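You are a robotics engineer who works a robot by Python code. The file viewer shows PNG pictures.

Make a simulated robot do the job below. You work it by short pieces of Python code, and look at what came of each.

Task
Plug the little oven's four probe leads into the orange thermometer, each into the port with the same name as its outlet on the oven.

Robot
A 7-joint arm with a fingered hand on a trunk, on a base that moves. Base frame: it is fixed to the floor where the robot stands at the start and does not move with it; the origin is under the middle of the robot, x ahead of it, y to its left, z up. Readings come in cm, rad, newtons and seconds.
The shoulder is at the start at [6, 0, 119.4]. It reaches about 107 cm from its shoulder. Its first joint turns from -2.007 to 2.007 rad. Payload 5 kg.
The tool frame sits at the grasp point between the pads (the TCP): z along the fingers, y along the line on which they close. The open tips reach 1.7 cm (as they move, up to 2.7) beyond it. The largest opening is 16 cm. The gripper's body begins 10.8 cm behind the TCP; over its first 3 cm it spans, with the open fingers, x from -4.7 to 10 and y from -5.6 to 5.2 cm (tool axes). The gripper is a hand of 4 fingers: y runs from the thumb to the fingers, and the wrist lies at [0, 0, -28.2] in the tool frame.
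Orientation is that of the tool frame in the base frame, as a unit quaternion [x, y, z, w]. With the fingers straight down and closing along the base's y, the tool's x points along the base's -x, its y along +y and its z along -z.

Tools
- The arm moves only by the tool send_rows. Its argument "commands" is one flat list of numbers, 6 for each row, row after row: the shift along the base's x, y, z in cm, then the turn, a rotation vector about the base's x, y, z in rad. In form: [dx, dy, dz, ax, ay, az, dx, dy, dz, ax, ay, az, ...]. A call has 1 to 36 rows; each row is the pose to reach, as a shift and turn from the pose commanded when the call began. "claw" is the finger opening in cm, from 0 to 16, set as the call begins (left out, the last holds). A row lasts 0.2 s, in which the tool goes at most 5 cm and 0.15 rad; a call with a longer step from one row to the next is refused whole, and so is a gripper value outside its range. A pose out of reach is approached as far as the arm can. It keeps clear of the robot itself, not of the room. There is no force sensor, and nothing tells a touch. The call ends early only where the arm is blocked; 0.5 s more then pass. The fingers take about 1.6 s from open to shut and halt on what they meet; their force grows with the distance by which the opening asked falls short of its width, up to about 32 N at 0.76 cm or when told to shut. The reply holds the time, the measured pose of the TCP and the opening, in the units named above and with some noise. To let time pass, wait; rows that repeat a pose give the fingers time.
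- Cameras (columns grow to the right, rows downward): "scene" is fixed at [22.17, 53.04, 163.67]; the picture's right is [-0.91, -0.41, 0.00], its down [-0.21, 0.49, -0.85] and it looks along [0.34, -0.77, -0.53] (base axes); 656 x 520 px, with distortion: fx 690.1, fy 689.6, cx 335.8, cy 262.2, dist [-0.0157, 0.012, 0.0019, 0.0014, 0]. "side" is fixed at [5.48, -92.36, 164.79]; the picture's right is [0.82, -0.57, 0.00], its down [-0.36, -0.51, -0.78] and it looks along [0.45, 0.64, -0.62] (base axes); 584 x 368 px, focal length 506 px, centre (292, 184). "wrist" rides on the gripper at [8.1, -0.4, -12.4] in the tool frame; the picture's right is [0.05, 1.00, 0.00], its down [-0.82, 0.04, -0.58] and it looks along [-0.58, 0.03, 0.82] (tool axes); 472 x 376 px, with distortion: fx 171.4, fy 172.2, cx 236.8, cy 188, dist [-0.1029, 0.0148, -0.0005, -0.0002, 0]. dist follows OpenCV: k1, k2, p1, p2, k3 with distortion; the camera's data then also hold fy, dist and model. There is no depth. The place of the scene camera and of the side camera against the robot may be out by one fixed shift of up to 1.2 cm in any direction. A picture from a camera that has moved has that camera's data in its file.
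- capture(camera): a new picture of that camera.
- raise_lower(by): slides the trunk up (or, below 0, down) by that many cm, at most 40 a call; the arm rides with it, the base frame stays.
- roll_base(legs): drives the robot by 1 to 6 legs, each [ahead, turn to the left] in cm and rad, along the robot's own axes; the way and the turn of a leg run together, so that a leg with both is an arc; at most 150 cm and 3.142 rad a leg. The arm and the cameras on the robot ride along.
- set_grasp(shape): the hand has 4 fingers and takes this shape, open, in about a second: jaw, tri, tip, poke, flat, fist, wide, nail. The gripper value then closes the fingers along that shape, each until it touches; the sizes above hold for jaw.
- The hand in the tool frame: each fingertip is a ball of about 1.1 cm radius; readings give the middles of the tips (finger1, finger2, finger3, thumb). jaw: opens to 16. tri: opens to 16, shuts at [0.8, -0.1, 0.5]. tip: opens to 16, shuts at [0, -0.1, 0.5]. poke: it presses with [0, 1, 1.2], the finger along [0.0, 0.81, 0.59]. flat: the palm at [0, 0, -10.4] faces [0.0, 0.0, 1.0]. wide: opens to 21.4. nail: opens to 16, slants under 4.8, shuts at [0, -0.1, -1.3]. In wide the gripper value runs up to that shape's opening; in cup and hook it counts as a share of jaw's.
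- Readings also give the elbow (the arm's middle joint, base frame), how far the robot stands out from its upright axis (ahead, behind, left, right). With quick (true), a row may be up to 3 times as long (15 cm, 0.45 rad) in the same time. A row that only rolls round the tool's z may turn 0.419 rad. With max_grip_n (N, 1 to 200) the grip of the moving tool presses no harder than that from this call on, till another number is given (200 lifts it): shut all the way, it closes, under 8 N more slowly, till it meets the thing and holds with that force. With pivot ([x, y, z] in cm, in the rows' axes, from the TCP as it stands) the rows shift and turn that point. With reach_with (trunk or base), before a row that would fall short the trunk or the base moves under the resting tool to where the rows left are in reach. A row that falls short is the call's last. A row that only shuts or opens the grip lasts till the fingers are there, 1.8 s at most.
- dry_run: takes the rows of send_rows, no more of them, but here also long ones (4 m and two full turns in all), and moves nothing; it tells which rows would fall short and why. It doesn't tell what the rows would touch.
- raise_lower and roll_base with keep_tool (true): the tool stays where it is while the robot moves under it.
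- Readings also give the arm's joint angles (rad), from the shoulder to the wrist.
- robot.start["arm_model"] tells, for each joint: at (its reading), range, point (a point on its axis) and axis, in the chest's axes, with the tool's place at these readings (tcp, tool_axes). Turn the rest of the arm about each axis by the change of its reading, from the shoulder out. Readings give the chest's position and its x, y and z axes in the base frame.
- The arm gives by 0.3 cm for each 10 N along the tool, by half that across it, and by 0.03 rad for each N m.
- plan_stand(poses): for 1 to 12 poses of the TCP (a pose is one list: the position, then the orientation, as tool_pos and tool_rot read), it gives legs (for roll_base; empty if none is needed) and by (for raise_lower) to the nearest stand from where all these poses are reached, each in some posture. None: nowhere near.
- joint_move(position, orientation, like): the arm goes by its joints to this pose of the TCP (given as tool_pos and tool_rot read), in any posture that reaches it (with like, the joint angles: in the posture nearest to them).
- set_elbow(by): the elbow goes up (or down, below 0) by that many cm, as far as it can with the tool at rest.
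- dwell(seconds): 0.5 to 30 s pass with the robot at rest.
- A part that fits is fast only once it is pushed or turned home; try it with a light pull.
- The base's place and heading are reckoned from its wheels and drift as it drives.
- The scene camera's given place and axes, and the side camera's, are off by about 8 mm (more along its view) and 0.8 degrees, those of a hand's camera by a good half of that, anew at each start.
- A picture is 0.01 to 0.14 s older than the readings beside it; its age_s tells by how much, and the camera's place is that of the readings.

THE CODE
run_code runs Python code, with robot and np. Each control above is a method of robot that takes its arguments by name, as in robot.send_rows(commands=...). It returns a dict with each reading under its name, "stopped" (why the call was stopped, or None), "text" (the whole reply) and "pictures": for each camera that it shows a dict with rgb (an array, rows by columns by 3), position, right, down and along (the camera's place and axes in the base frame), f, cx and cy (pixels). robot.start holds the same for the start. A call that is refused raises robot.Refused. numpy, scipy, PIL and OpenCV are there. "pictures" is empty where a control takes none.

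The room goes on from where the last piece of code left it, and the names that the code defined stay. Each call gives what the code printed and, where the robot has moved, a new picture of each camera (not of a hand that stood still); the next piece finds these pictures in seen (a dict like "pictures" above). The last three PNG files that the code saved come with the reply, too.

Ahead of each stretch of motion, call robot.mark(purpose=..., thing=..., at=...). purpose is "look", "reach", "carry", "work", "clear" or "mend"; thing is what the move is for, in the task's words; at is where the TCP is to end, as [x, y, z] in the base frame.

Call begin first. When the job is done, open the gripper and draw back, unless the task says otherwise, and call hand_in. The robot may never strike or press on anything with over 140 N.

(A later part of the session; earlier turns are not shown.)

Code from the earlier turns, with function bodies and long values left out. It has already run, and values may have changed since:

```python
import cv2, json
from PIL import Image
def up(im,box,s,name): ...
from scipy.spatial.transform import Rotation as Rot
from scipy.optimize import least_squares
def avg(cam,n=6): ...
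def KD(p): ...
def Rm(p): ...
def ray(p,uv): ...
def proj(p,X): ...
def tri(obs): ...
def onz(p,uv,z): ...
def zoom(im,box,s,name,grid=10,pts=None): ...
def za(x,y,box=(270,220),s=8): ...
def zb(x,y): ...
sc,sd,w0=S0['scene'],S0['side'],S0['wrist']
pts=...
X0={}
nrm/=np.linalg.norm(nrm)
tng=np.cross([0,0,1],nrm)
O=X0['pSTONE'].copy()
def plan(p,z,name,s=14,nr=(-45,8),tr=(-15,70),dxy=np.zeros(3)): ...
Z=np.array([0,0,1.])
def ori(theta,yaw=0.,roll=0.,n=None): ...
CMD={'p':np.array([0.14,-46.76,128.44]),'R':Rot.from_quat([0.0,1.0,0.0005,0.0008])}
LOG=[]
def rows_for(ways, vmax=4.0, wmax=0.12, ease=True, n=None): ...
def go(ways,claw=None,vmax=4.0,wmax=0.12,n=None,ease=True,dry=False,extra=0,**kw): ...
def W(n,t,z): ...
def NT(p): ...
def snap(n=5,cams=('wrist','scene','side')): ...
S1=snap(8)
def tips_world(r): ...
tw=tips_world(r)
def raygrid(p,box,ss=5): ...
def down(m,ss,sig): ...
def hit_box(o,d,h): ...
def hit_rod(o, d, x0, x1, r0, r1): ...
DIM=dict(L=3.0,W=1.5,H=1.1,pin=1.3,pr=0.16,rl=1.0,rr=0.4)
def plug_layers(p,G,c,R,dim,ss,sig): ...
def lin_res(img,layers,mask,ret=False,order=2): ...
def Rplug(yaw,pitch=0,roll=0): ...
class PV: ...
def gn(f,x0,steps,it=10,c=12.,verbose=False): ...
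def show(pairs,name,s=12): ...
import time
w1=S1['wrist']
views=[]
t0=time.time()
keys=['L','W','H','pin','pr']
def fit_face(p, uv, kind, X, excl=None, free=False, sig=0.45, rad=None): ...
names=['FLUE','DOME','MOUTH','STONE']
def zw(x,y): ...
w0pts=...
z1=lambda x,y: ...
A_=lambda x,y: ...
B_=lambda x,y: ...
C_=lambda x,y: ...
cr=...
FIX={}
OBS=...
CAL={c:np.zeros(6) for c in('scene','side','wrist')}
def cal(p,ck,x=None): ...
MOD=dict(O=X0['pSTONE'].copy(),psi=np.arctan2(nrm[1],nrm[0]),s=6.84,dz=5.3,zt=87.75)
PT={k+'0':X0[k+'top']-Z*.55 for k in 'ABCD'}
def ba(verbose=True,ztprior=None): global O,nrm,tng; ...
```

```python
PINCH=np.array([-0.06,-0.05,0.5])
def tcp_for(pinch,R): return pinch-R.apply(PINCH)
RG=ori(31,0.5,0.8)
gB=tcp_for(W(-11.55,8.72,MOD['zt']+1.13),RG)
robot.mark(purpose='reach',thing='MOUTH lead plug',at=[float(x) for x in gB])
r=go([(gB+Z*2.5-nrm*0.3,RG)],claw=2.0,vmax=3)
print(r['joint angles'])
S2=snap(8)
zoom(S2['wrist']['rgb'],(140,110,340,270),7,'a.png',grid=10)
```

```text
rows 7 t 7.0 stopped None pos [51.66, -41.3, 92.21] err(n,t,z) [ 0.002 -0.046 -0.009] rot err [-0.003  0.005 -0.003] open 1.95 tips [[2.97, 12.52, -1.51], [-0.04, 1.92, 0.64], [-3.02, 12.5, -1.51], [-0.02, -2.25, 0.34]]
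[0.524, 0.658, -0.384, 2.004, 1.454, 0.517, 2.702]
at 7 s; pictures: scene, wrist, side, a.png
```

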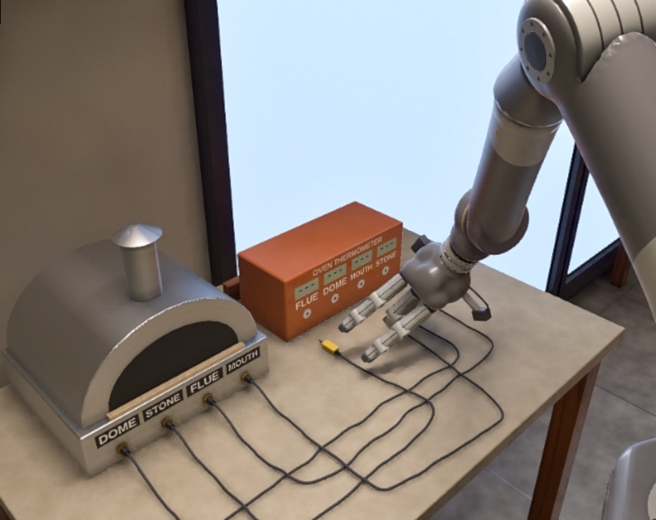

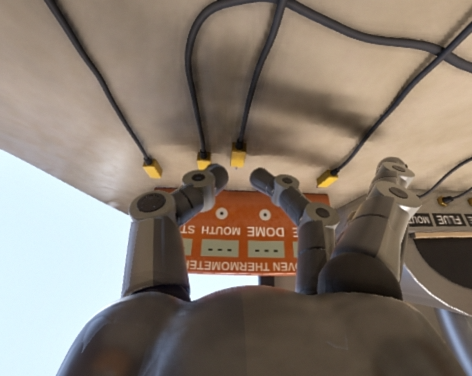

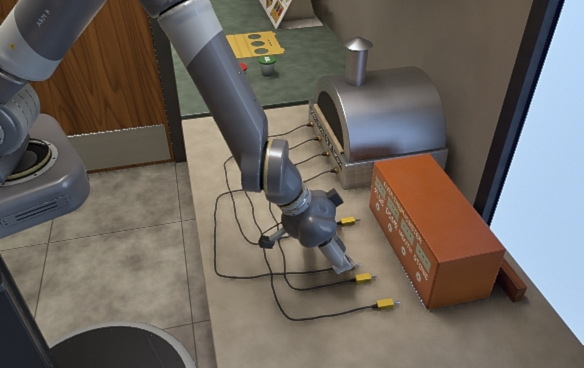

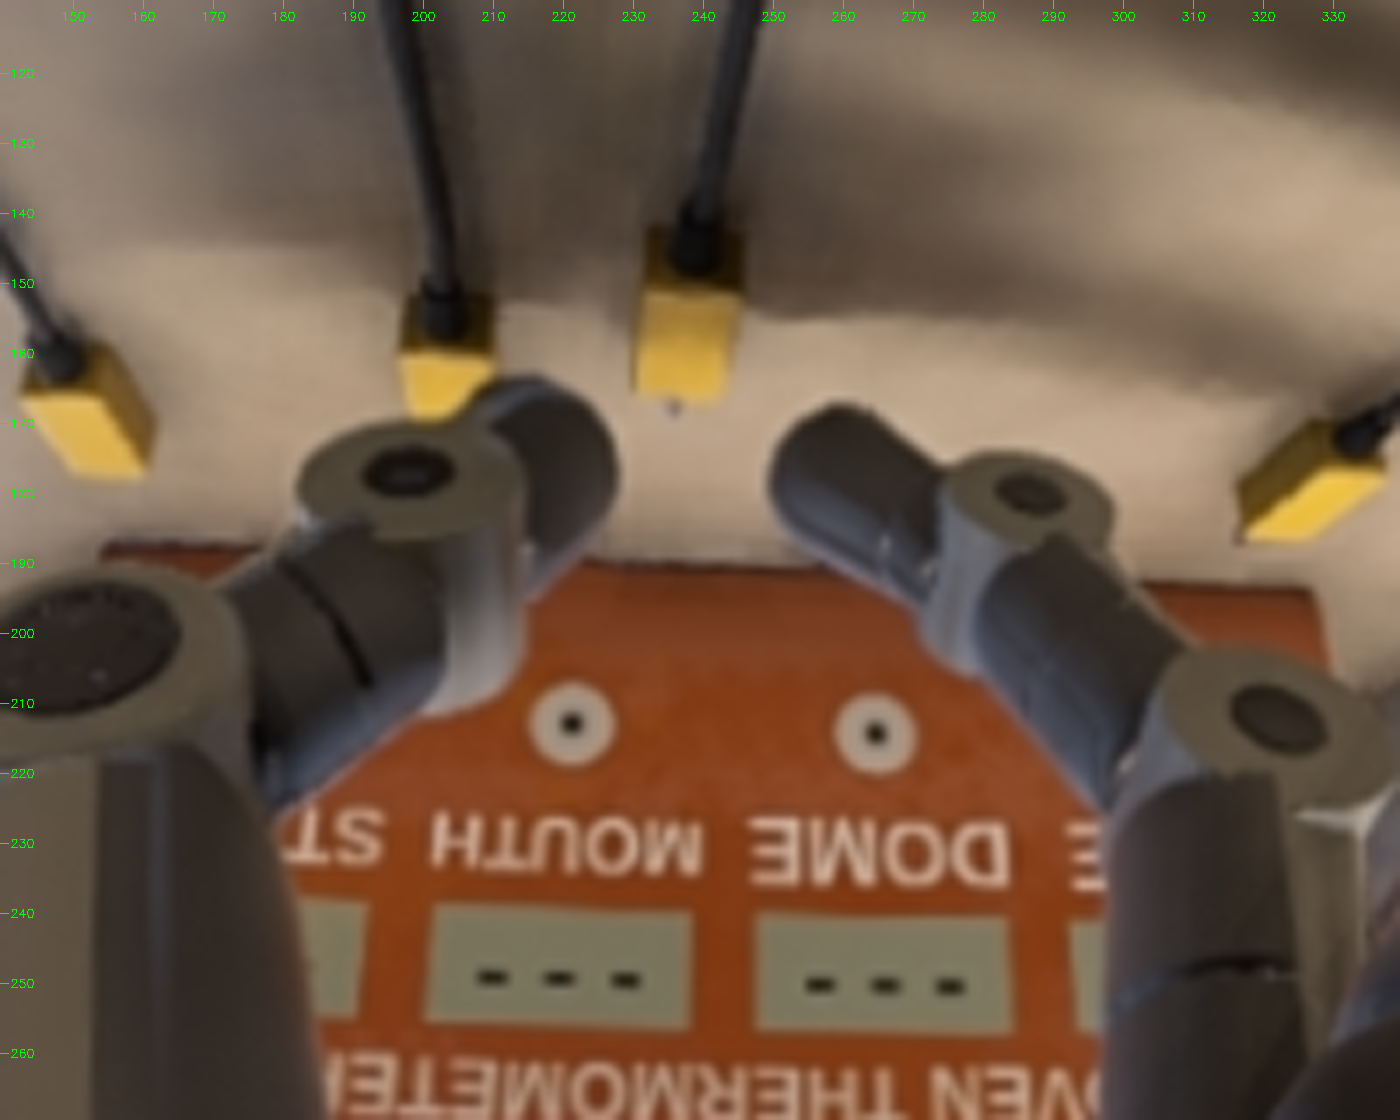

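```python
def port(nm): return MOD['O']+(3-names.index(nm))*MOD['s']*tng
def add_face(p,ck,items,excl=None,add=True):
    q=cal(p,ck)
    for key in items:
        X=port(key[1:]) if key[0]=='p' else port(names[int(key[1])-1])+MOD['dz']*Z
        uv=proj(q,X)[0]
        u,x,e=fit_face(q,uv,'ring' if key[0]=='p' else 'disp',X,excl=excl,free=True)
        print(key,u,x,round(e,1))
        if add: OBS.append((ck,p,key,u,.15))
YAW={k:-22.5 for k in 'ABCD'}
def add_plug(p,ck,k,key=None,excl=None,c=None,add=True):
    q=cal(p,ck);key=key or k+'0';c=PT[key] if c is None else c
    pv=PV(q,c,Rplug(YAW[k]),sig=.5,excl=excl,grow=3)
    x,e=gn(lambda x:pv.res(np.array([x[0],x[1],c[2]]),Rplug(x[2])),[c[0],c[1],YAW[k]],[.03,.03,1.],it=8)
    X=np.array([x[0],x[1],c[2]]);print(key,NT(X),'yaw rel',round(x[2]-np.degrees(MOD['psi']),1),round(e,1))
    if add: OBS.append((ck,p,key,proj(q,X)[0],.25))
    YAW[k]=x[2]
    return (pv.img,pv.res(X,Rplug(x[2]),ret=True)),X
w2=S2['wrist']
add_face(w2,'wrist',['pMOUTH','pDOME','d2','d3'])
prs=[add_plug(w2,'wrist',k)[0] for k in 'ABD']
show(prs,'a.png',8)
tw=tips_world(r);FIX.update(f1b=tw[0],f2b=tw[1],f3b=tw[2],thb=tw[3])
z2=lambda x,y:np.array(za(x,y,(140,110),7))
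OBS+=[('wrist',w2,'f2b',z2(769+76,402+76),1.0),('wrist',w2,'thb',z2(619-95,376+95),1.0)]
ba()
zoom(S2['scene']['rgb'],(320,250,460,380),9,'b.png',pts=proj(cal(sc,'scene'),tw))
print(proj(cal(w2,'wrist'),tw),[NT(x) for x in tw])
```

```text
pMOUTH [221.259 212.925] [ 0.034 -0.024  0.922  0.256] 3.9
pDOME [264.639 214.358] [ 0.005 -0.003  0.91   0.252] 3.7
d2 [265.88  248.635] [-0.009 -0.026  2.717  1.181] 10.3
d3 [219.498 247.55 ] [ 0.027 -0.056  2.704  1.181] 10.0
A0 [-6.326 21.107 88.775] yaw rel -0.5 14.2
B0 [-10.604   8.677  88.77 ] yaw rel -3.2 14.5
D0 [-7.067 -1.779 88.777] yaw rel -5.7 10.7
scene pFLUE(0.0,0.1) d1(0.0,-0.0) pDOME(-0.0,-0.0) d2(0.0,0.0) pMOUTH(0.0,-0.0) d3(-0.0,0.0) pSTONE(-0.0,-0.0) d4(-0.0,-0.0) A0(0.1,0.1) B0(0.1,-0.0) C0(0.1,-0.1) D0(0.0,0.1) x1(-0.7,-0.3) x2(-0.6,-0.0) x3(-0.3,0.1) x4(-0.5,-0.2) x5(0.2,0.4) x6(-0.2,-0.0) x7(-0.1,-0.0) x8(-0.1,0.0) x9(-0.1,0.0) f1a(1.5,-0.1) f3a(1.8,0.1)
side pFLUE(0.1,-0.0) pDOME(0.0,-0.0) d2(0.1,0.2) pMOUTH(-0.1,-0.1) d3(0.0,0.1) pSTONE(-0.1,-0.1) d4(-0.0,0.2) A0(0.1,-0.2) B0(0.1,-0.2) C0(-0.0,-0.0) D0(0.1,-0.1) x1(-0.9,0.1) x2(-0.6,0.0) x3(-0.9,0.1) x4(-0.5,0.2) x5(-0.0,0.1) x6(-0.2,0.3) x7(-0.2,0.2) x8(-0.1,0.5) x9(-0.0,0.4)
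wrist pFLUE(0.1,0.0) d1(0.0,0.1) pDOME(-0.1,-0.2) d2(-0.1,0.0) pMOUTH(0.1,0.0) d3(-0.1,-0.0) pSTONE(0.0,-0.2) d4(-0.1,-0.0) x1(-0.1,-0.3) x2(-0.2,-0.1) x3(0.1,-0.1) x4(-0.1,0.0)
wrist pMOUTH(0.1,0.1) d3(0.0,0.1) pFLUE(0.0,0.1) A0(-0.0,0.0) B0(0.1,0.1) C0(0.1,0.0) D0(0.2,-0.1) x1(-0.1,-0.0) x2(-0.2,-0.1) x3(-0.3,0.1) x4(-0.1,-0.1) x5(-0.1,0.2) f2a(0.5,1.8) tha(0.8,2.2)
wrist pMOUTH(-0.0,0.0) pDOME(-0.0,-0.1) d2(0.1,-0.1) d3(-0.0,0.1) A0(-0.1,-0.2) B0(-0.1,-0.4) D0(-0.3,0.2) f2b(-0.6,-1.2) thb(-0.2,-0.8)
{'scene': array([-0.93 ,  0.97 ,  1.072, -0.772, -0.047,  0.567]), 'side': array([-0.423,  0.505,  0.22 ,  0.021,  0.07 , -0.109]), 'wrist': array([-0.295, -0.123, -0.574,  0.981, -0.094,  0.229])}
{'O': array([ 60.118, -53.953,  92.113]), 'psi': np.float64(-0.36641636701215013), 's': np.float64(6.839991500453251), 'dz': np.float64(5.194054720117731), 'zt': np.float64(87.89546015941681)} -20.994111374312805 port height 4.217535602659169
sd [0.056 0.075 0.161 0.001 0.001 0.001 0.157 0.096 0.095 0.003 0.02  0.022 0.104]
A0 [-6.409 21.151 88.483]
B0 [-10.744   8.663  88.48 ]
C0 [-8.818  4.905 88.475]
D0 [-7.014 -1.922 88.474]
[[394.273 166.605]
 [259.564 176.577]
 [360.827 218.717]
 [214.137 176.005]] [array([-15.829,  21.284,  92.107]), array([-12.079,  10.71 ,  91.699]), array([-10.684,  21.265,  95.174]), array([-12.224,   6.537,  91.906])]
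at 7 s; pictures: a.png, b.png
```

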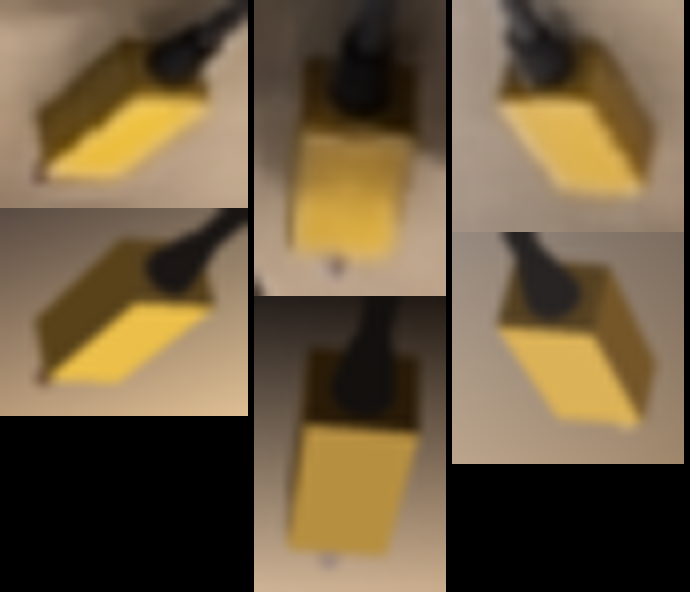

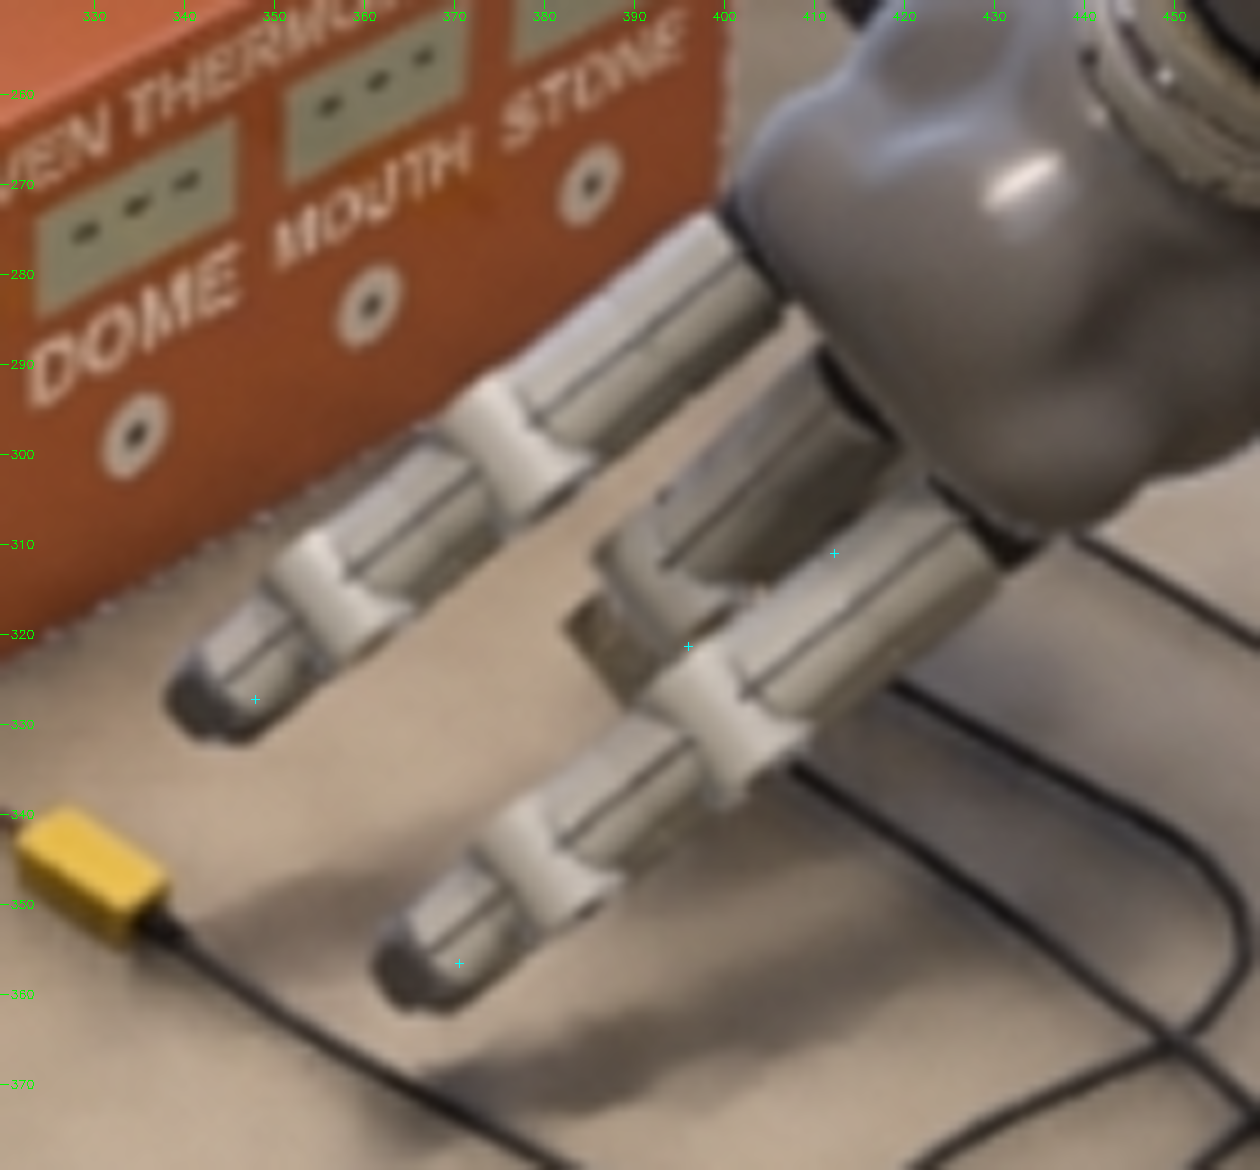

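```python
def cam_in_tool(p,r):
    R=Rot.from_quat(r['tool_rot']);return R.inv().apply(p['position']-np.array(r['tool_pos'])),R.inv().apply(Rm(p))
for p,rr in((w0,robot.start),(w1,LOG[0]),(w2,LOG[1]),(seen['wrist'],LOG[1])):
    a,b=cam_in_tool(p,rr);print(a,b.ravel(),p['position'],p['along'])
for i in range(4):
    c=robot.capture(camera='wrist');print(c['pictures']['wrist']['position'],c['pictures']['wrist']['along'])
print(c['text']);print(LOG[1]['text'])
```

```text
[  7.985  -0.375 -12.277] [ 0.052  0.999  0.003 -0.815  0.044 -0.577 -0.577  0.028  0.817] [ -7.87 -47.15 140.7 ] [ 0.578  0.03  -0.815]
[  8.312  -0.448 -12.445] [ 0.052  0.999 -0.001 -0.815  0.042 -0.579 -0.578  0.031  0.816] [ 32.04 -38.92 108.63] [ 0.871 -0.258 -0.419]
[  7.944  -0.376 -12.377] [ 0.052  0.999 -0.003 -0.815  0.041 -0.578 -0.577  0.032  0.816] [ 39.19 -37.07  98.77] [ 0.868 -0.288 -0.406]
[  7.944  -0.376 -12.377] [ 0.052  0.999 -0.003 -0.815  0.041 -0.578 -0.577  0.032  0.816] [ 39.19 -37.07  98.77] [ 0.868 -0.288 -0.406]
[ 39.19 -37.07  98.77] [ 0.868 -0.288 -0.406]
[ 39.19 -37.07  98.77] [ 0.868 -0.288 -0.406]
[ 39.19 -37.07  98.77] [ 0.868 -0.288 -0.406]
[ 39.19 -37.07  98.77] [ 0.868 -0.288 -0.406]
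taken
time_s: 7.0
tool_pos: [51.66, -41.3, 92.21]
tool_rot: [0.174, 0.948, -0.043, 0.262]
opening: 1.95
shape: tip
fingertips: [[2.97, 12.52, -1.51], [-0.04, 1.92, 0.64], [-3.02, 12.5, -1.51], [-0.02, -2.25, 0.34]]
joint angles: [0.524, 0.658, -0.384, 2.004, 1.454, 0.517, 2.702]
elbow: [28.19, -14.35, 147.86]
joints allow a turn about the tool's z of: [0.349, -6.283]
trunk travel left (down, up): [-80.3, 18.7]
robot x, y, heading: [-0.02, 0.13, 0.001]
stands out: [59.4, 30.2, 34.5, 48.3]
chest position: [-0.02, -0.01, 119.44]
chest axes: [[1.0, 0.0, 0.0001], [0.0, 1.0, 0.0001], [-0.0001, -0.0001, 1.0]]
at 7 s; pictures: none, as the robot has not moved
```

```python
AM=robot.start['arm_model']
def fk(r):
    q=np.array(r['joint angles'])-np.array(AM['at'])
    p=np.array(AM['tcp']);R=np.array(AM['tool_axes']).T
    for i in range(6,-1,-1):
        a=np.array(AM['axis'][i]);a/=np.linalg.norm(a);Q=Rot.from_rotvec(a*q[i]).as_matrix();c=np.array(AM['point'][i])
        p=c+Q@(p-c);R=Q@R
    C=np.array(r['chest axes']).T
    return np.array(r['chest position'])+C@p,C@R
CT=np.array([8.1,-0.4,-12.4])
for p,rr in((w0,robot.start),(w1,LOG[0]),(w2,LOG[1])):
    a,R=fk(rr);Rr=Rot.from_quat(rr['tool_rot'])
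    print('fk-tool',a-rr['tool_pos'],(Rot.from_matrix(R)*Rr.inv()).as_rotvec(),'cam-fromtool',p['position']-(rr['tool_pos']+Rr.apply(CT)),'cam-fromfk',p['position']-(a+R@CT))
```

```text
fk-tool [ 0.045 -0.046 -0.067] [-0.001 -0.     0.   ] cam-fromtool [ 0.115  0.025 -0.123] cam-fromfk [ 0.071  0.055 -0.055]
fk-tool [-0.176 -0.056 -0.046] [-0.001 -0.001 -0.001] cam-fromtool [-0.209  0.027 -0.068] cam-fromfk [-0.03   0.072 -0.011]
fk-tool [ 0.002  0.029 -0.015] [0.002 0.001 0.   ] cam-fromtool [ 0.145 -0.029  0.06 ] cam-fromfk [ 0.138 -0.047  0.058]
at 7 s; pictures: none, as the robot has not moved
```

```python
RCT=np.mean([cam_in_tool(p,rr)[1] for p,rr in((w0,robot.start),(w1,LOG[0]),(w2,LOG[1]))],0)
wT={k:v for k,v in w2.items() if k in('f','fy','cx','cy','dist')};wT.update(position=CT.copy(),right=RCT[0],down=RCT[1],along=RCT[2])
def fuse(p,rr):
    a,R=fk(rr);Rr=Rot.from_quat(rr['tool_rot'])
    p.setdefault('raw',p['position'].copy())
    p['position']=(p['raw']+rr['tool_pos']+Rr.apply(CT)+a+R@CT)/3;p['slack']=np.zeros(6);p['rd']={k:v for k,v in rr.items() if k!='pictures'}
    return p
for p,rr in((w0,robot.start),(w1,LOG[0]),(w2,LOG[1])): fuse(p,rr)
FIX.update(f2a=np.array(LOG[0]['fingertips'][1]),tha=np.array(LOG[0]['fingertips'][3]),f2b=np.array(LOG[1]['fingertips'][1]),thb=np.array(LOG[1]['fingertips'][3]))
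OBS=[(o[0],wT,o[2],o[3],.8) if o[2] in('f2a','tha','f2b','thb') else o for o in OBS]
OBS=[o for o in OBS if o[2] not in('f1a','f3a')]
def cal(p,ck,x=None,sl=None):
    x=CAL[ck] if x is None else x
    if sl is None: sl=p.get('slack')
    if sl is not None: x=x+sl
    R=Rm(p);q=dict(p);q.pop('slack',None)
    q['position']=p['position']+R.T@x[:3]
    q['right'],q['down'],q['along']=Rot.from_rotvec(x[3:]).as_matrix()@R
    return q
ZTP=[None]
def ba(verbose=True):
    global nrm,tng,O
    pk=sorted({o[2] for o in OBS if o[2] in PT})
    groups={}
    for o in OBS: groups.setdefault(id(o[1]),[]).append(o)
    sv=[g[0][1] for g in groups.values() if 'slack' in g[0][1]];si={id(p):i for i,p in enumerate(sv)}
    n0=25+3*len(pk)
    x0=np.r_[CAL['scene'],CAL['side'],CAL['wrist'],MOD['O'],MOD['psi'],MOD['s'],MOD['dz'],MOD['zt'],np.concatenate([PT[k] for k in pk]),np.concatenate([p['slack'] for p in sv])]
    def unpack(x):
        C={'scene':x[:6],'side':x[6:12],'wrist':x[12:18]};O_=x[18:21];psi,s,dz,zt=x[21:25]
        t=np.array([-np.sin(psi),np.cos(psi),0]);P=dict(FIX)
        for i,nm in enumerate(names):
            P['p'+nm]=O_+(3-i)*s*t;P['d%d'%(i+1)]=P['p'+nm]+dz*Z
        for i,k in enumerate(pk):P[k]=x[25+3*i:28+3*i]
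        return C,P,zt,x[n0:].reshape(-1,6)
    def f(x,rep=False):
        C,P,zt,SL=unpack(x);r=[]
        for i,g in groups.items():
            q=cal(g[0][1],g[0][0],C[g[0][0]],SL[si[i]] if i in si else None);uv=proj(q,[P[o[2]] for o in g])
            e=uv-np.array([o[3] for o in g]);r.append((e/np.array([o[4] for o in g])[:,None]).ravel())
            if rep: print(g[0][0],' '.join('%s(%.1f,%.1f)'%(o[2],*ee) for o,ee in zip(g,e)),SL[si[i]][:3] if i in si else '')
        for c in('scene','side'): r+=[C[c][:3]/.8,C[c][3:]/np.radians(.6)]
        r+=[C['wrist'][:3]/.35,C['wrist'][3:]/np.radians(.5),(SL[:,:3]/.06).ravel(),(SL[:,3:]/.001).ravel()]
        for k in pk:
            if k[0] in'ABCD': r.append([(P[k][2]-zt-DIM['H']/2)/.02])
            elif k[0]=='x': r.append([(P[k][2]-zt-.35)/.15])
        if ZTP[0]: r.append([(zt-ZTP[0][0])/ZTP[0][1]])
        return np.concatenate(r)
    s=least_squares(f,x0,loss='soft_l1',f_scale=1.5,x_scale='jac',max_nfev=25);x=s.x
    C,P,zt,SL=unpack(x);CAL.update({k:v.copy() for k,v in C.items()})
    MOD.update(O=x[18:21].copy(),psi=x[21],s=x[22],dz=x[23],zt=x[24]);PT.update({k:P[k].copy() for k in pk})
    for p,v in zip(sv,SL): p['slack']=v.copy()
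    O=MOD['O'];nrm=np.array([np.cos(x[21]),np.sin(x[21]),0]);tng=np.cross(Z,nrm)
    sdv=np.sqrt(np.diag(np.linalg.inv(s.jac.T@s.jac)))
    if verbose: f(x,True)
    print({k:np.r_[v[:3],np.degrees(v[3:])] for k,v in CAL.items()});print(MOD,np.degrees(x[21]),'port height',O[2]-x[24]);print('sd',sdv[12:25])
    for k in pk:
        if k[0] in 'ABCD':print(k,NT(PT[k]))
ba()
def tool_of(p):
    # tool pose (pos, R matrix) implied by the adjusted wrist view
    q=cal(p,'wrist');t=cal(wT,'wrist');R=Rm(q).T@Rm(t);return q['position']-R@t['position'],R
a,R=tool_of(w2);print(NT(a),NT(CMD['p']),[NT(a+R@np.array(f)) for f in LOG[1]['fingertips']])
```

```text
scene pFLUE(0.0,0.1) d1(0.0,-0.0) pDOME(-0.0,-0.0) d2(0.1,-0.0) pMOUTH(-0.0,0.0) d3(0.0,0.0) pSTONE(-0.0,-0.0) d4(-0.0,-0.0) A0(0.1,0.1) B0(0.1,-0.0) C0(0.0,-0.1) D0(0.0,0.1) x1(-0.8,-0.3) x2(-0.6,-0.1) x3(-0.3,0.1) x4(-0.5,-0.3) x5(0.2,0.4) x6(-0.1,-0.0) x7(-0.1,-0.0) x8(-0.1,0.1) x9(-0.1,0.0) 
side pFLUE(0.1,-0.1) pDOME(-0.0,-0.0) d2(0.1,0.2) pMOUTH(-0.1,-0.1) d3(0.0,0.1) pSTONE(-0.1,-0.0) d4(-0.0,0.2) A0(0.1,-0.2) B0(0.1,-0.1) C0(0.0,-0.0) D0(0.1,-0.1) x1(-0.8,0.0) x2(-0.5,-0.0) x3(-0.9,0.1) x4(-0.4,0.2) x5(0.1,0.1) x6(-0.1,0.3) x7(-0.1,0.2) x8(-0.0,0.4) x9(-0.0,0.3) 
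wrist pFLUE(0.2,0.1) d1(0.1,0.1) pDOME(-0.0,-0.1) d2(-0.1,0.0) pMOUTH(0.1,0.1) d3(-0.1,-0.0) pSTONE(0.0,-0.2) d4(-0.1,-0.0) x1(-0.1,-0.2) x2(-0.2,0.1) x3(0.1,-0.0) x4(-0.1,0.1) [-0.015 -0.    -0.008]
wrist pMOUTH(0.0,0.0) d3(-0.0,0.1) pFLUE(0.1,0.1) A0(0.0,-0.0) B0(0.1,0.0) C0(0.0,-0.1) D0(0.0,-0.2) x1(-0.2,-0.1) x2(-0.2,-0.1) x3(-0.3,0.1) x4(-0.0,-0.2) x5(-0.0,0.3) [ 0.017 -0.046 -0.032]
wrist f2a(0.3,-0.0) tha(-0.1,0.2) f2b(-0.4,-0.3) thb(0.1,0.0) 
wrist pMOUTH(0.0,0.0) pDOME(0.0,-0.0) d2(0.0,-0.1) d3(0.0,0.1) A0(-0.1,0.1) B0(-0.0,-0.1) D0(-0.0,0.3) [-0.003  0.046  0.028]
{'scene': array([-1.175,  1.002,  1.055, -0.794, -0.109,  0.591]), 'side': array([-0.321,  0.546,  0.205, -0.016,  0.077, -0.088]), 'wrist': array([-0.267, -0.091, -0.495,  0.99 , -0.078,  0.291])}
{'O': array([ 60.235, -53.977,  92.094]), 'psi': np.float64(-0.36620202626844855), 's': np.float64(6.850596880903992), 'dz': np.float64(5.201032021533064), 'zt': np.float64(87.87250803981293)} -20.98183055432101 port height 4.22171550844736
sd [0.051 0.057 0.209 0.002 0.002 0.002 0.208 0.119 0.12  0.003 0.028 0.026 0.13 ]
A0 [-6.416 21.18  88.456]
B0 [-10.749   8.67   88.456]
C0 [-8.818  4.918 88.455]
D0 [-7.021 -1.93  88.456]
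[-12.454   8.811  92.261] [-12.547   8.812  92.219] [array([-15.871,  21.307,  92.175]), array([-12.106,  10.739,  91.753]), array([-10.725,  21.292,  95.241]), array([-12.246,   6.565,  91.954])]
at 7 s; pictures: none, as the robot has not moved
```

```python
p0=CMD['p'].copy()
r=go([(p0+.5*nrm+.05*tng-1.2*Z,None),(p0+.55*nrm+.05*tng-2.93*Z,None)],vmax=1.0)
def look(r,box=(170,120,310,240),s=9,name='a.png',n=6):
    S=snap(n);fuse(S['wrist'],r);zoom(S['wrist']['rgb'][:],box,s,name,grid=10);return S
S3=look(r)
w3=S3['wrist']
add_face(w3,'wrist',['pMOUTH','pDOME','d2','d3'],add=False)
```

```text
rows 6 t 8.7 stopped None pos [52.32, -41.57, 90.0] err(n,t,z) [ 0.165 -0.112  0.711] rot err [-0.016  0.003 -0.001] open 2.14 tips [[2.97, 12.52, -1.51], [-0.04, 1.92, 0.64], [-3.02, 12.5, -1.51], [0.07, -2.17, 0.34]]
pMOUTH [221.092 226.56 ] [0.035 0.018 0.928 0.249] 4.0
pDOME [266.707 228.38 ] [0.03  0.014 0.919 0.262] 4.5
d2 [267.593 265.293] [0.04  0.012 2.753 1.196] 10.6
d3 [218.859 263.906] [0.045 0.014 2.721 1.192] 10.0
at 9 s; pictures: scene, wrist, side, a.png
```

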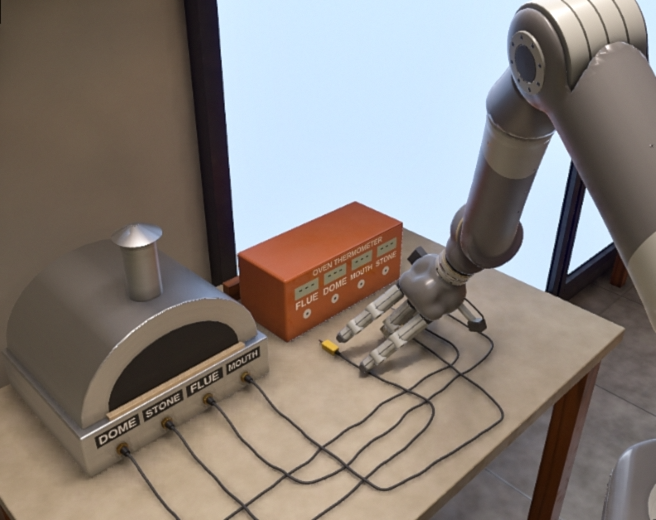

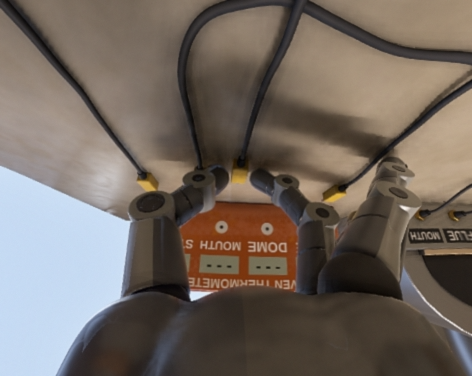

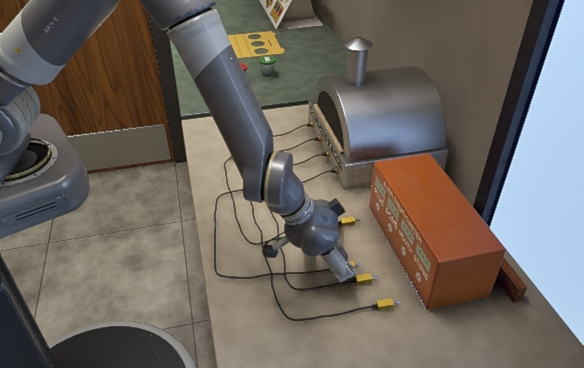

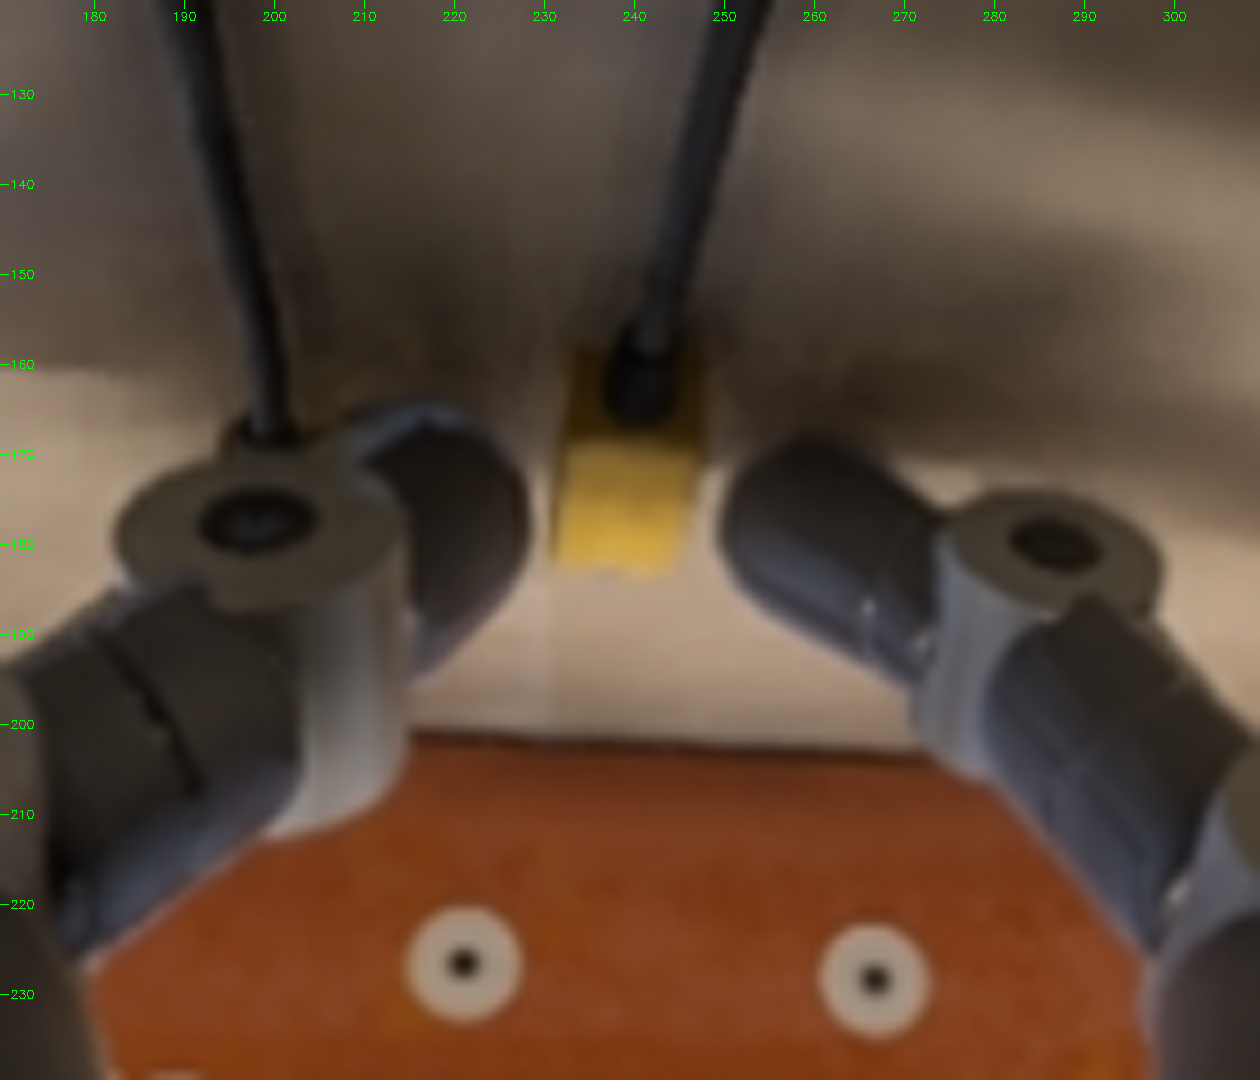

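```python
add_face(w3,'wrist',['pMOUTH','pDOME','d2','d3'])
prs=[add_plug(w3,'wrist',k)[0] for k in 'AD']
prs.append(add_plug(w3,'wrist','B',add=False)[0])
ba(False)
a,R=tool_of(w3);print(NT(a),NT(CMD['p']),[NT(a+R@np.array(f)) for f in r['fingertips']])
g=lambda im,gm=.55:(255*(im/255.)**gm).astype(np.uint8)
zoom(g(w3['rgb']),(175,140,295,215),11,'a.png',grid=10)
zoom(S3['side']['rgb'],(315,235,405,305),14,'b.png',grid=10,pts=proj(cal(sd,'side'),[a+R@np.array(f) for f in r['fingertips']]))
zoom(S3['scene']['rgb'],(325,295,435,390),11,'c.png',grid=10,pts=proj(cal(sc,'scene'),[a+R@np.array(f) for f in r['fingertips']]))
```

```text
pMOUTH [221.092 226.56 ] [0.035 0.018 0.928 0.249] 4.0
pDOME [266.707 228.38 ] [0.03  0.014 0.919 0.262] 4.5
d2 [267.593 265.293] [0.04  0.012 2.753 1.196] 10.6
d3 [218.859 263.906] [0.045 0.014 2.721 1.192] 10.0
A0 [-6.448 21.213 88.456] yaw rel 0.1 17.3
D0 [-7.018 -1.932 88.456] yaw rel -6.2 18.4
B0 [-10.638   8.701  88.456] yaw rel -2.2 17.6
{'scene': array([-1.165,  0.998,  1.054, -0.79 , -0.106,  0.59 ]), 'side': array([-0.357,  0.544,  0.225, -0.019,  0.068, -0.079]), 'wrist': array([-0.275, -0.091, -0.496,  0.988, -0.104,  0.274])}
{'O': array([ 60.224, -53.953,  92.104]), 'psi': np.float64(-0.3663066834061354), 's': np.float64(6.847686061754049), 'dz': np.float64(5.197577907418171), 'zt': np.float64(87.88006660764093)} -20.987826966606388 port height 4.223928074561925
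sd [0.049 0.055 0.208 0.002 0.002 0.002 0.192 0.108 0.105 0.003 0.026 0.023 0.114]
A0 [-6.417 21.175 88.463]
B0 [-10.746   8.662  88.463]
C0 [-8.815  4.912 88.462]
D0 [-7.021 -1.936 88.463]
[-11.772   8.663  89.941] [-11.979   8.842  89.289] [array([-15.206,  21.153,  89.678]), array([-11.424,  10.585,  89.411]), array([-10.079,  21.183,  92.776]), array([-11.637,   6.493,  89.617])]
at 9 s; pictures: a.png, b.png, c.png
```

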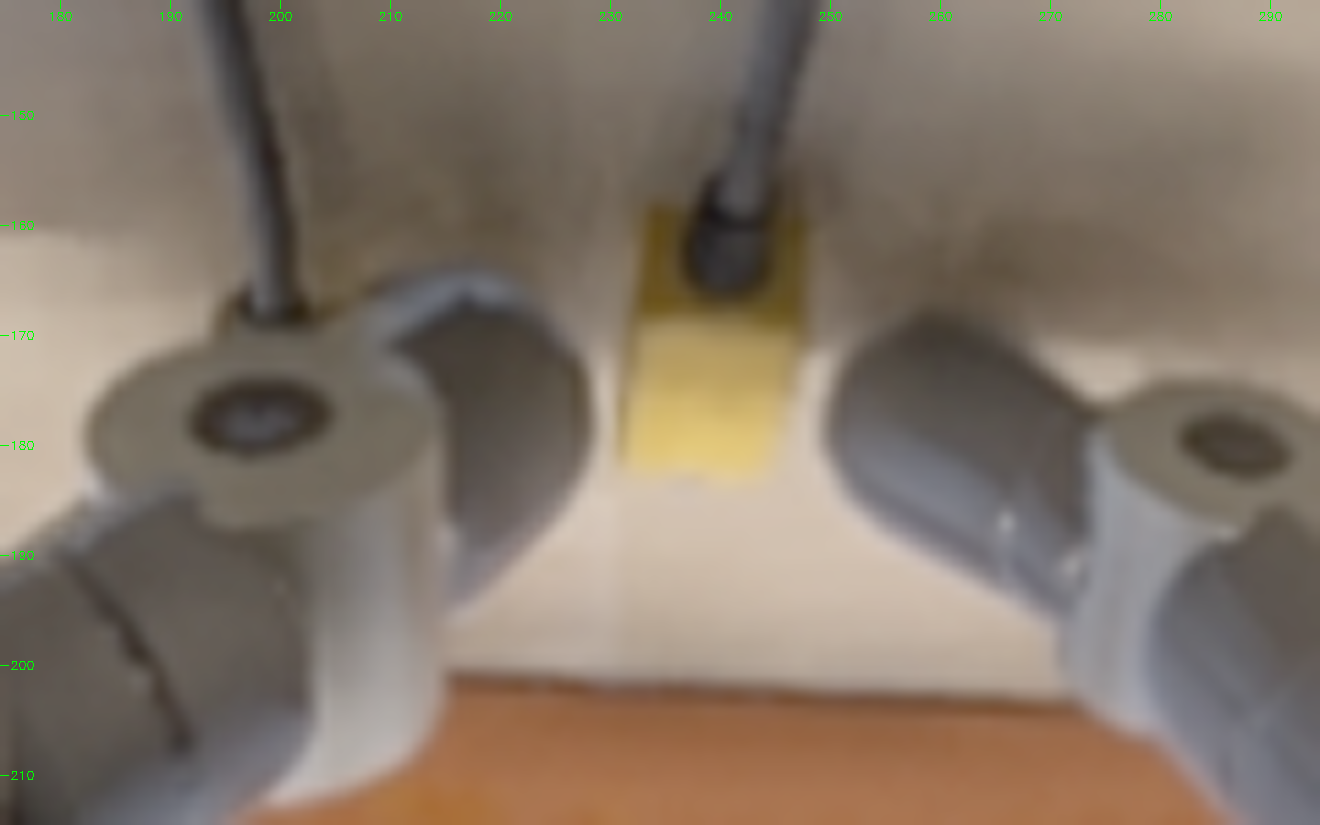

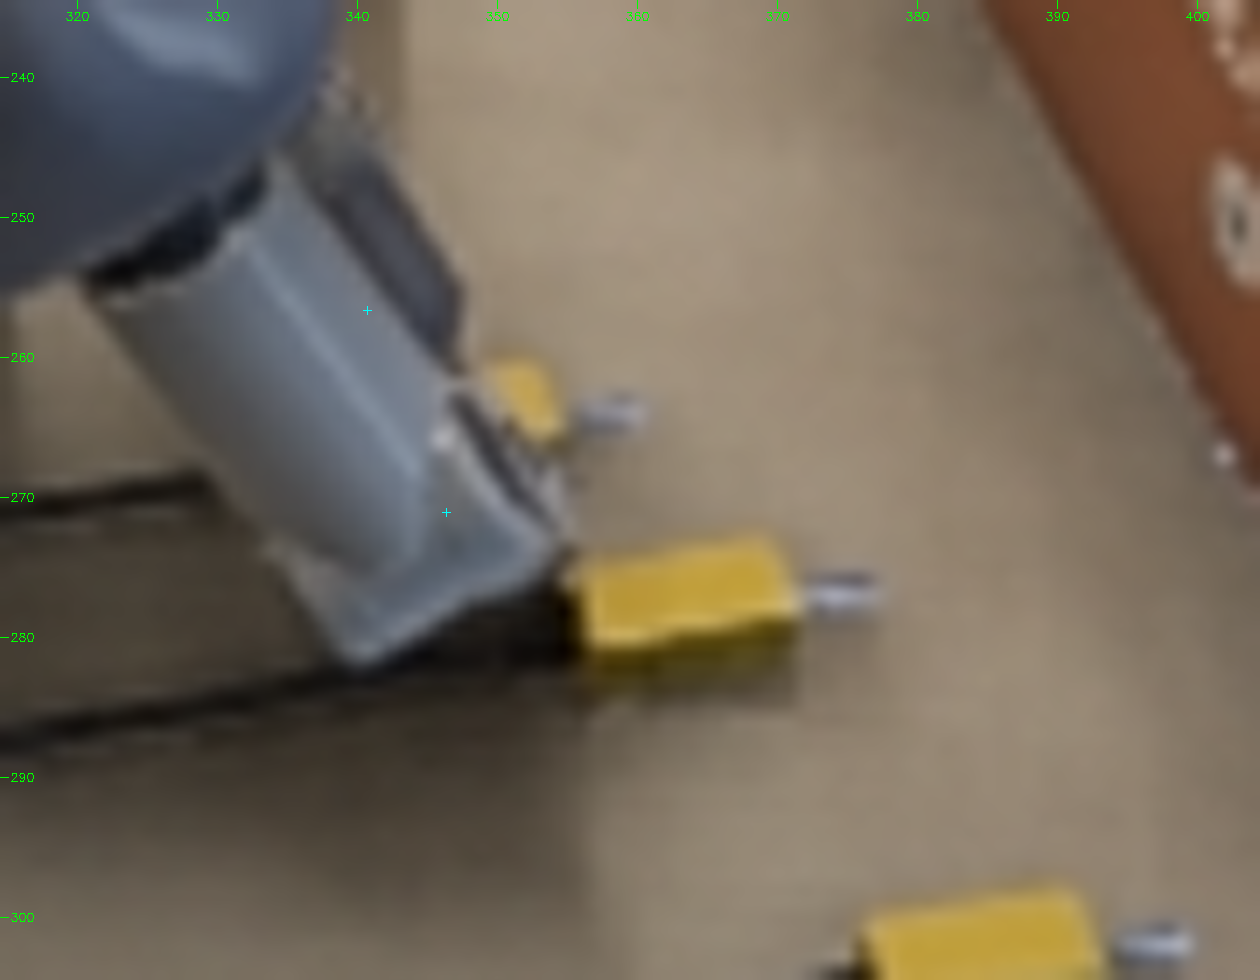

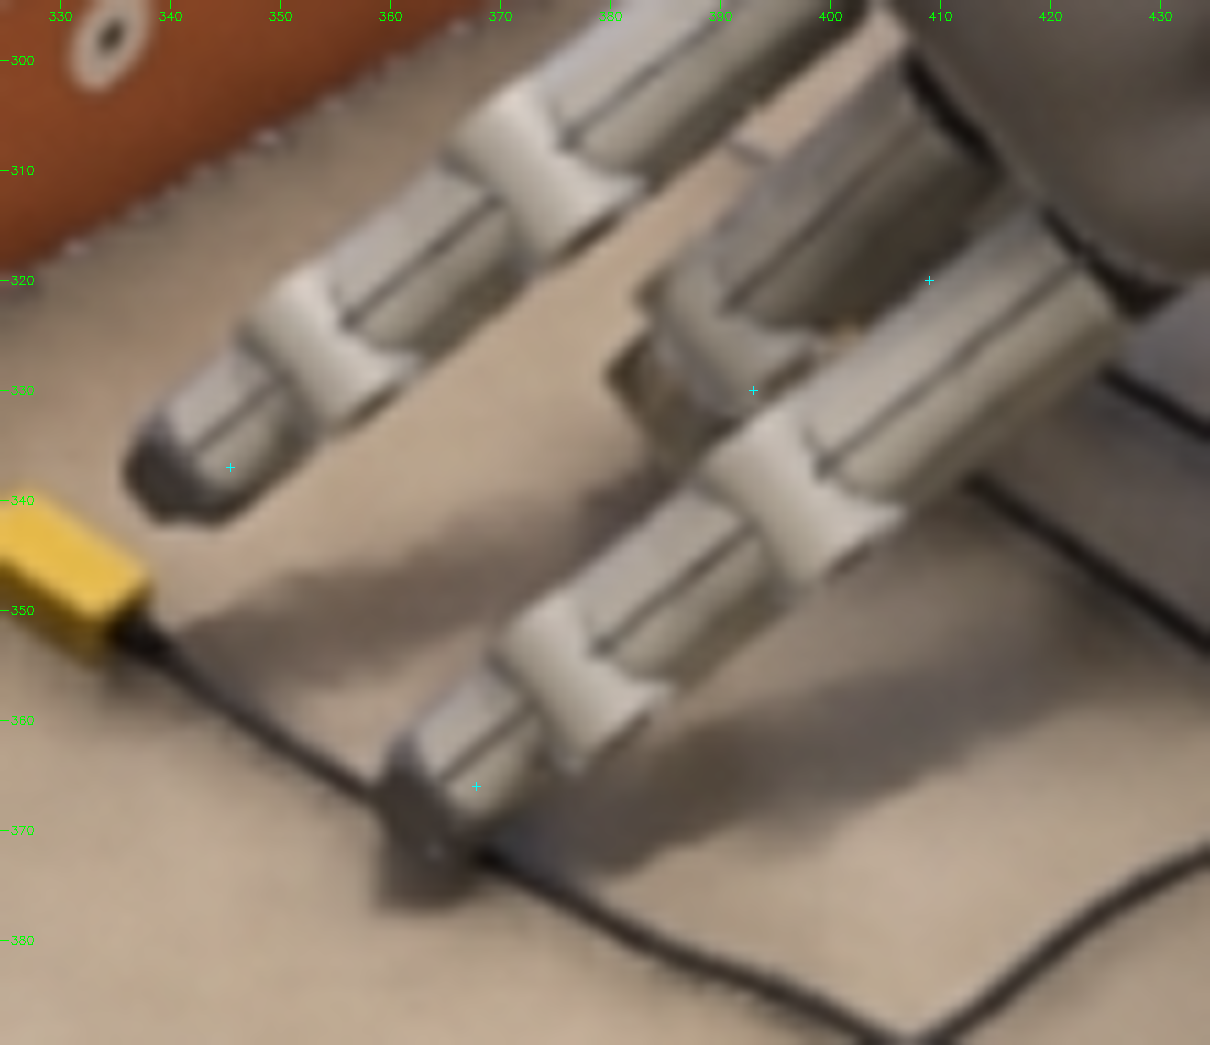

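```python
def sphere_outline(q,c,rad,n=40):
    d=c-q['position'];D=np.linalg.norm(d);d/=D;u=np.cross(d,[.3,.2,1]);u/=np.linalg.norm(u);v=np.cross(d,u)
    rr=rad*np.sqrt(1-(rad/D)**2);cc=c-d*rad*rad/D
    return proj(q,[cc+rr*(np.cos(a)*u+np.sin(a)*v) for a in np.linspace(0,2*np.pi,n)])
def ov(im,box,s,curves):
    x0,y0,x1,y1=box
    c=cv2.resize(im[y0:y1,x0:x1],None,fx=s,fy=s,interpolation=cv2.INTER_CUBIC).copy()
    for cu,col in curves:
        cv2.polylines(c,[((np.array(cu)-[x0,y0]+.5)*s).astype(np.int32)],False,col,1)
    return c
RAD=[1.02,1.02,1.02,1.24]
qT=cal(wT,'wrist')
cs=[(sphere_outline(qT,np.array(f),ra),(0,255,0)) for f,ra in zip(robot.start['fingertips'],RAD)]
Image.fromarray(np.hstack([ov(g(w0['rgb']),(110,135,170,215),10,cs),ov(g(w0['rgb']),(305,135,385,215),10,cs)])).save('a.png')
cs=[(sphere_outline(qT,np.array(f),ra),(0,255,0)) for f,ra in zip(LOG[1]['fingertips'],RAD)]
Image.fromarray(np.hstack([ov(g(w2['rgb']),(195,145,280,215),9,cs),ov(g(w2['rgb']),(360,145,425,215),9,cs)])).save('b.png')
a1,R1=tool_of(w1)
cs=[(sphere_outline(cal(sc,'scene'),a1+R1@np.array(f),ra),(0,255,0)) for f,ra in zip(LOG[0]['fingertips'],RAD)]
Image.fromarray(ov(S1['scene']['rgb'],(375,245,465,325),12,cs)).save('c.png')
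```

```text
at 9 s; pictures: a.png, b.png, c.png
```

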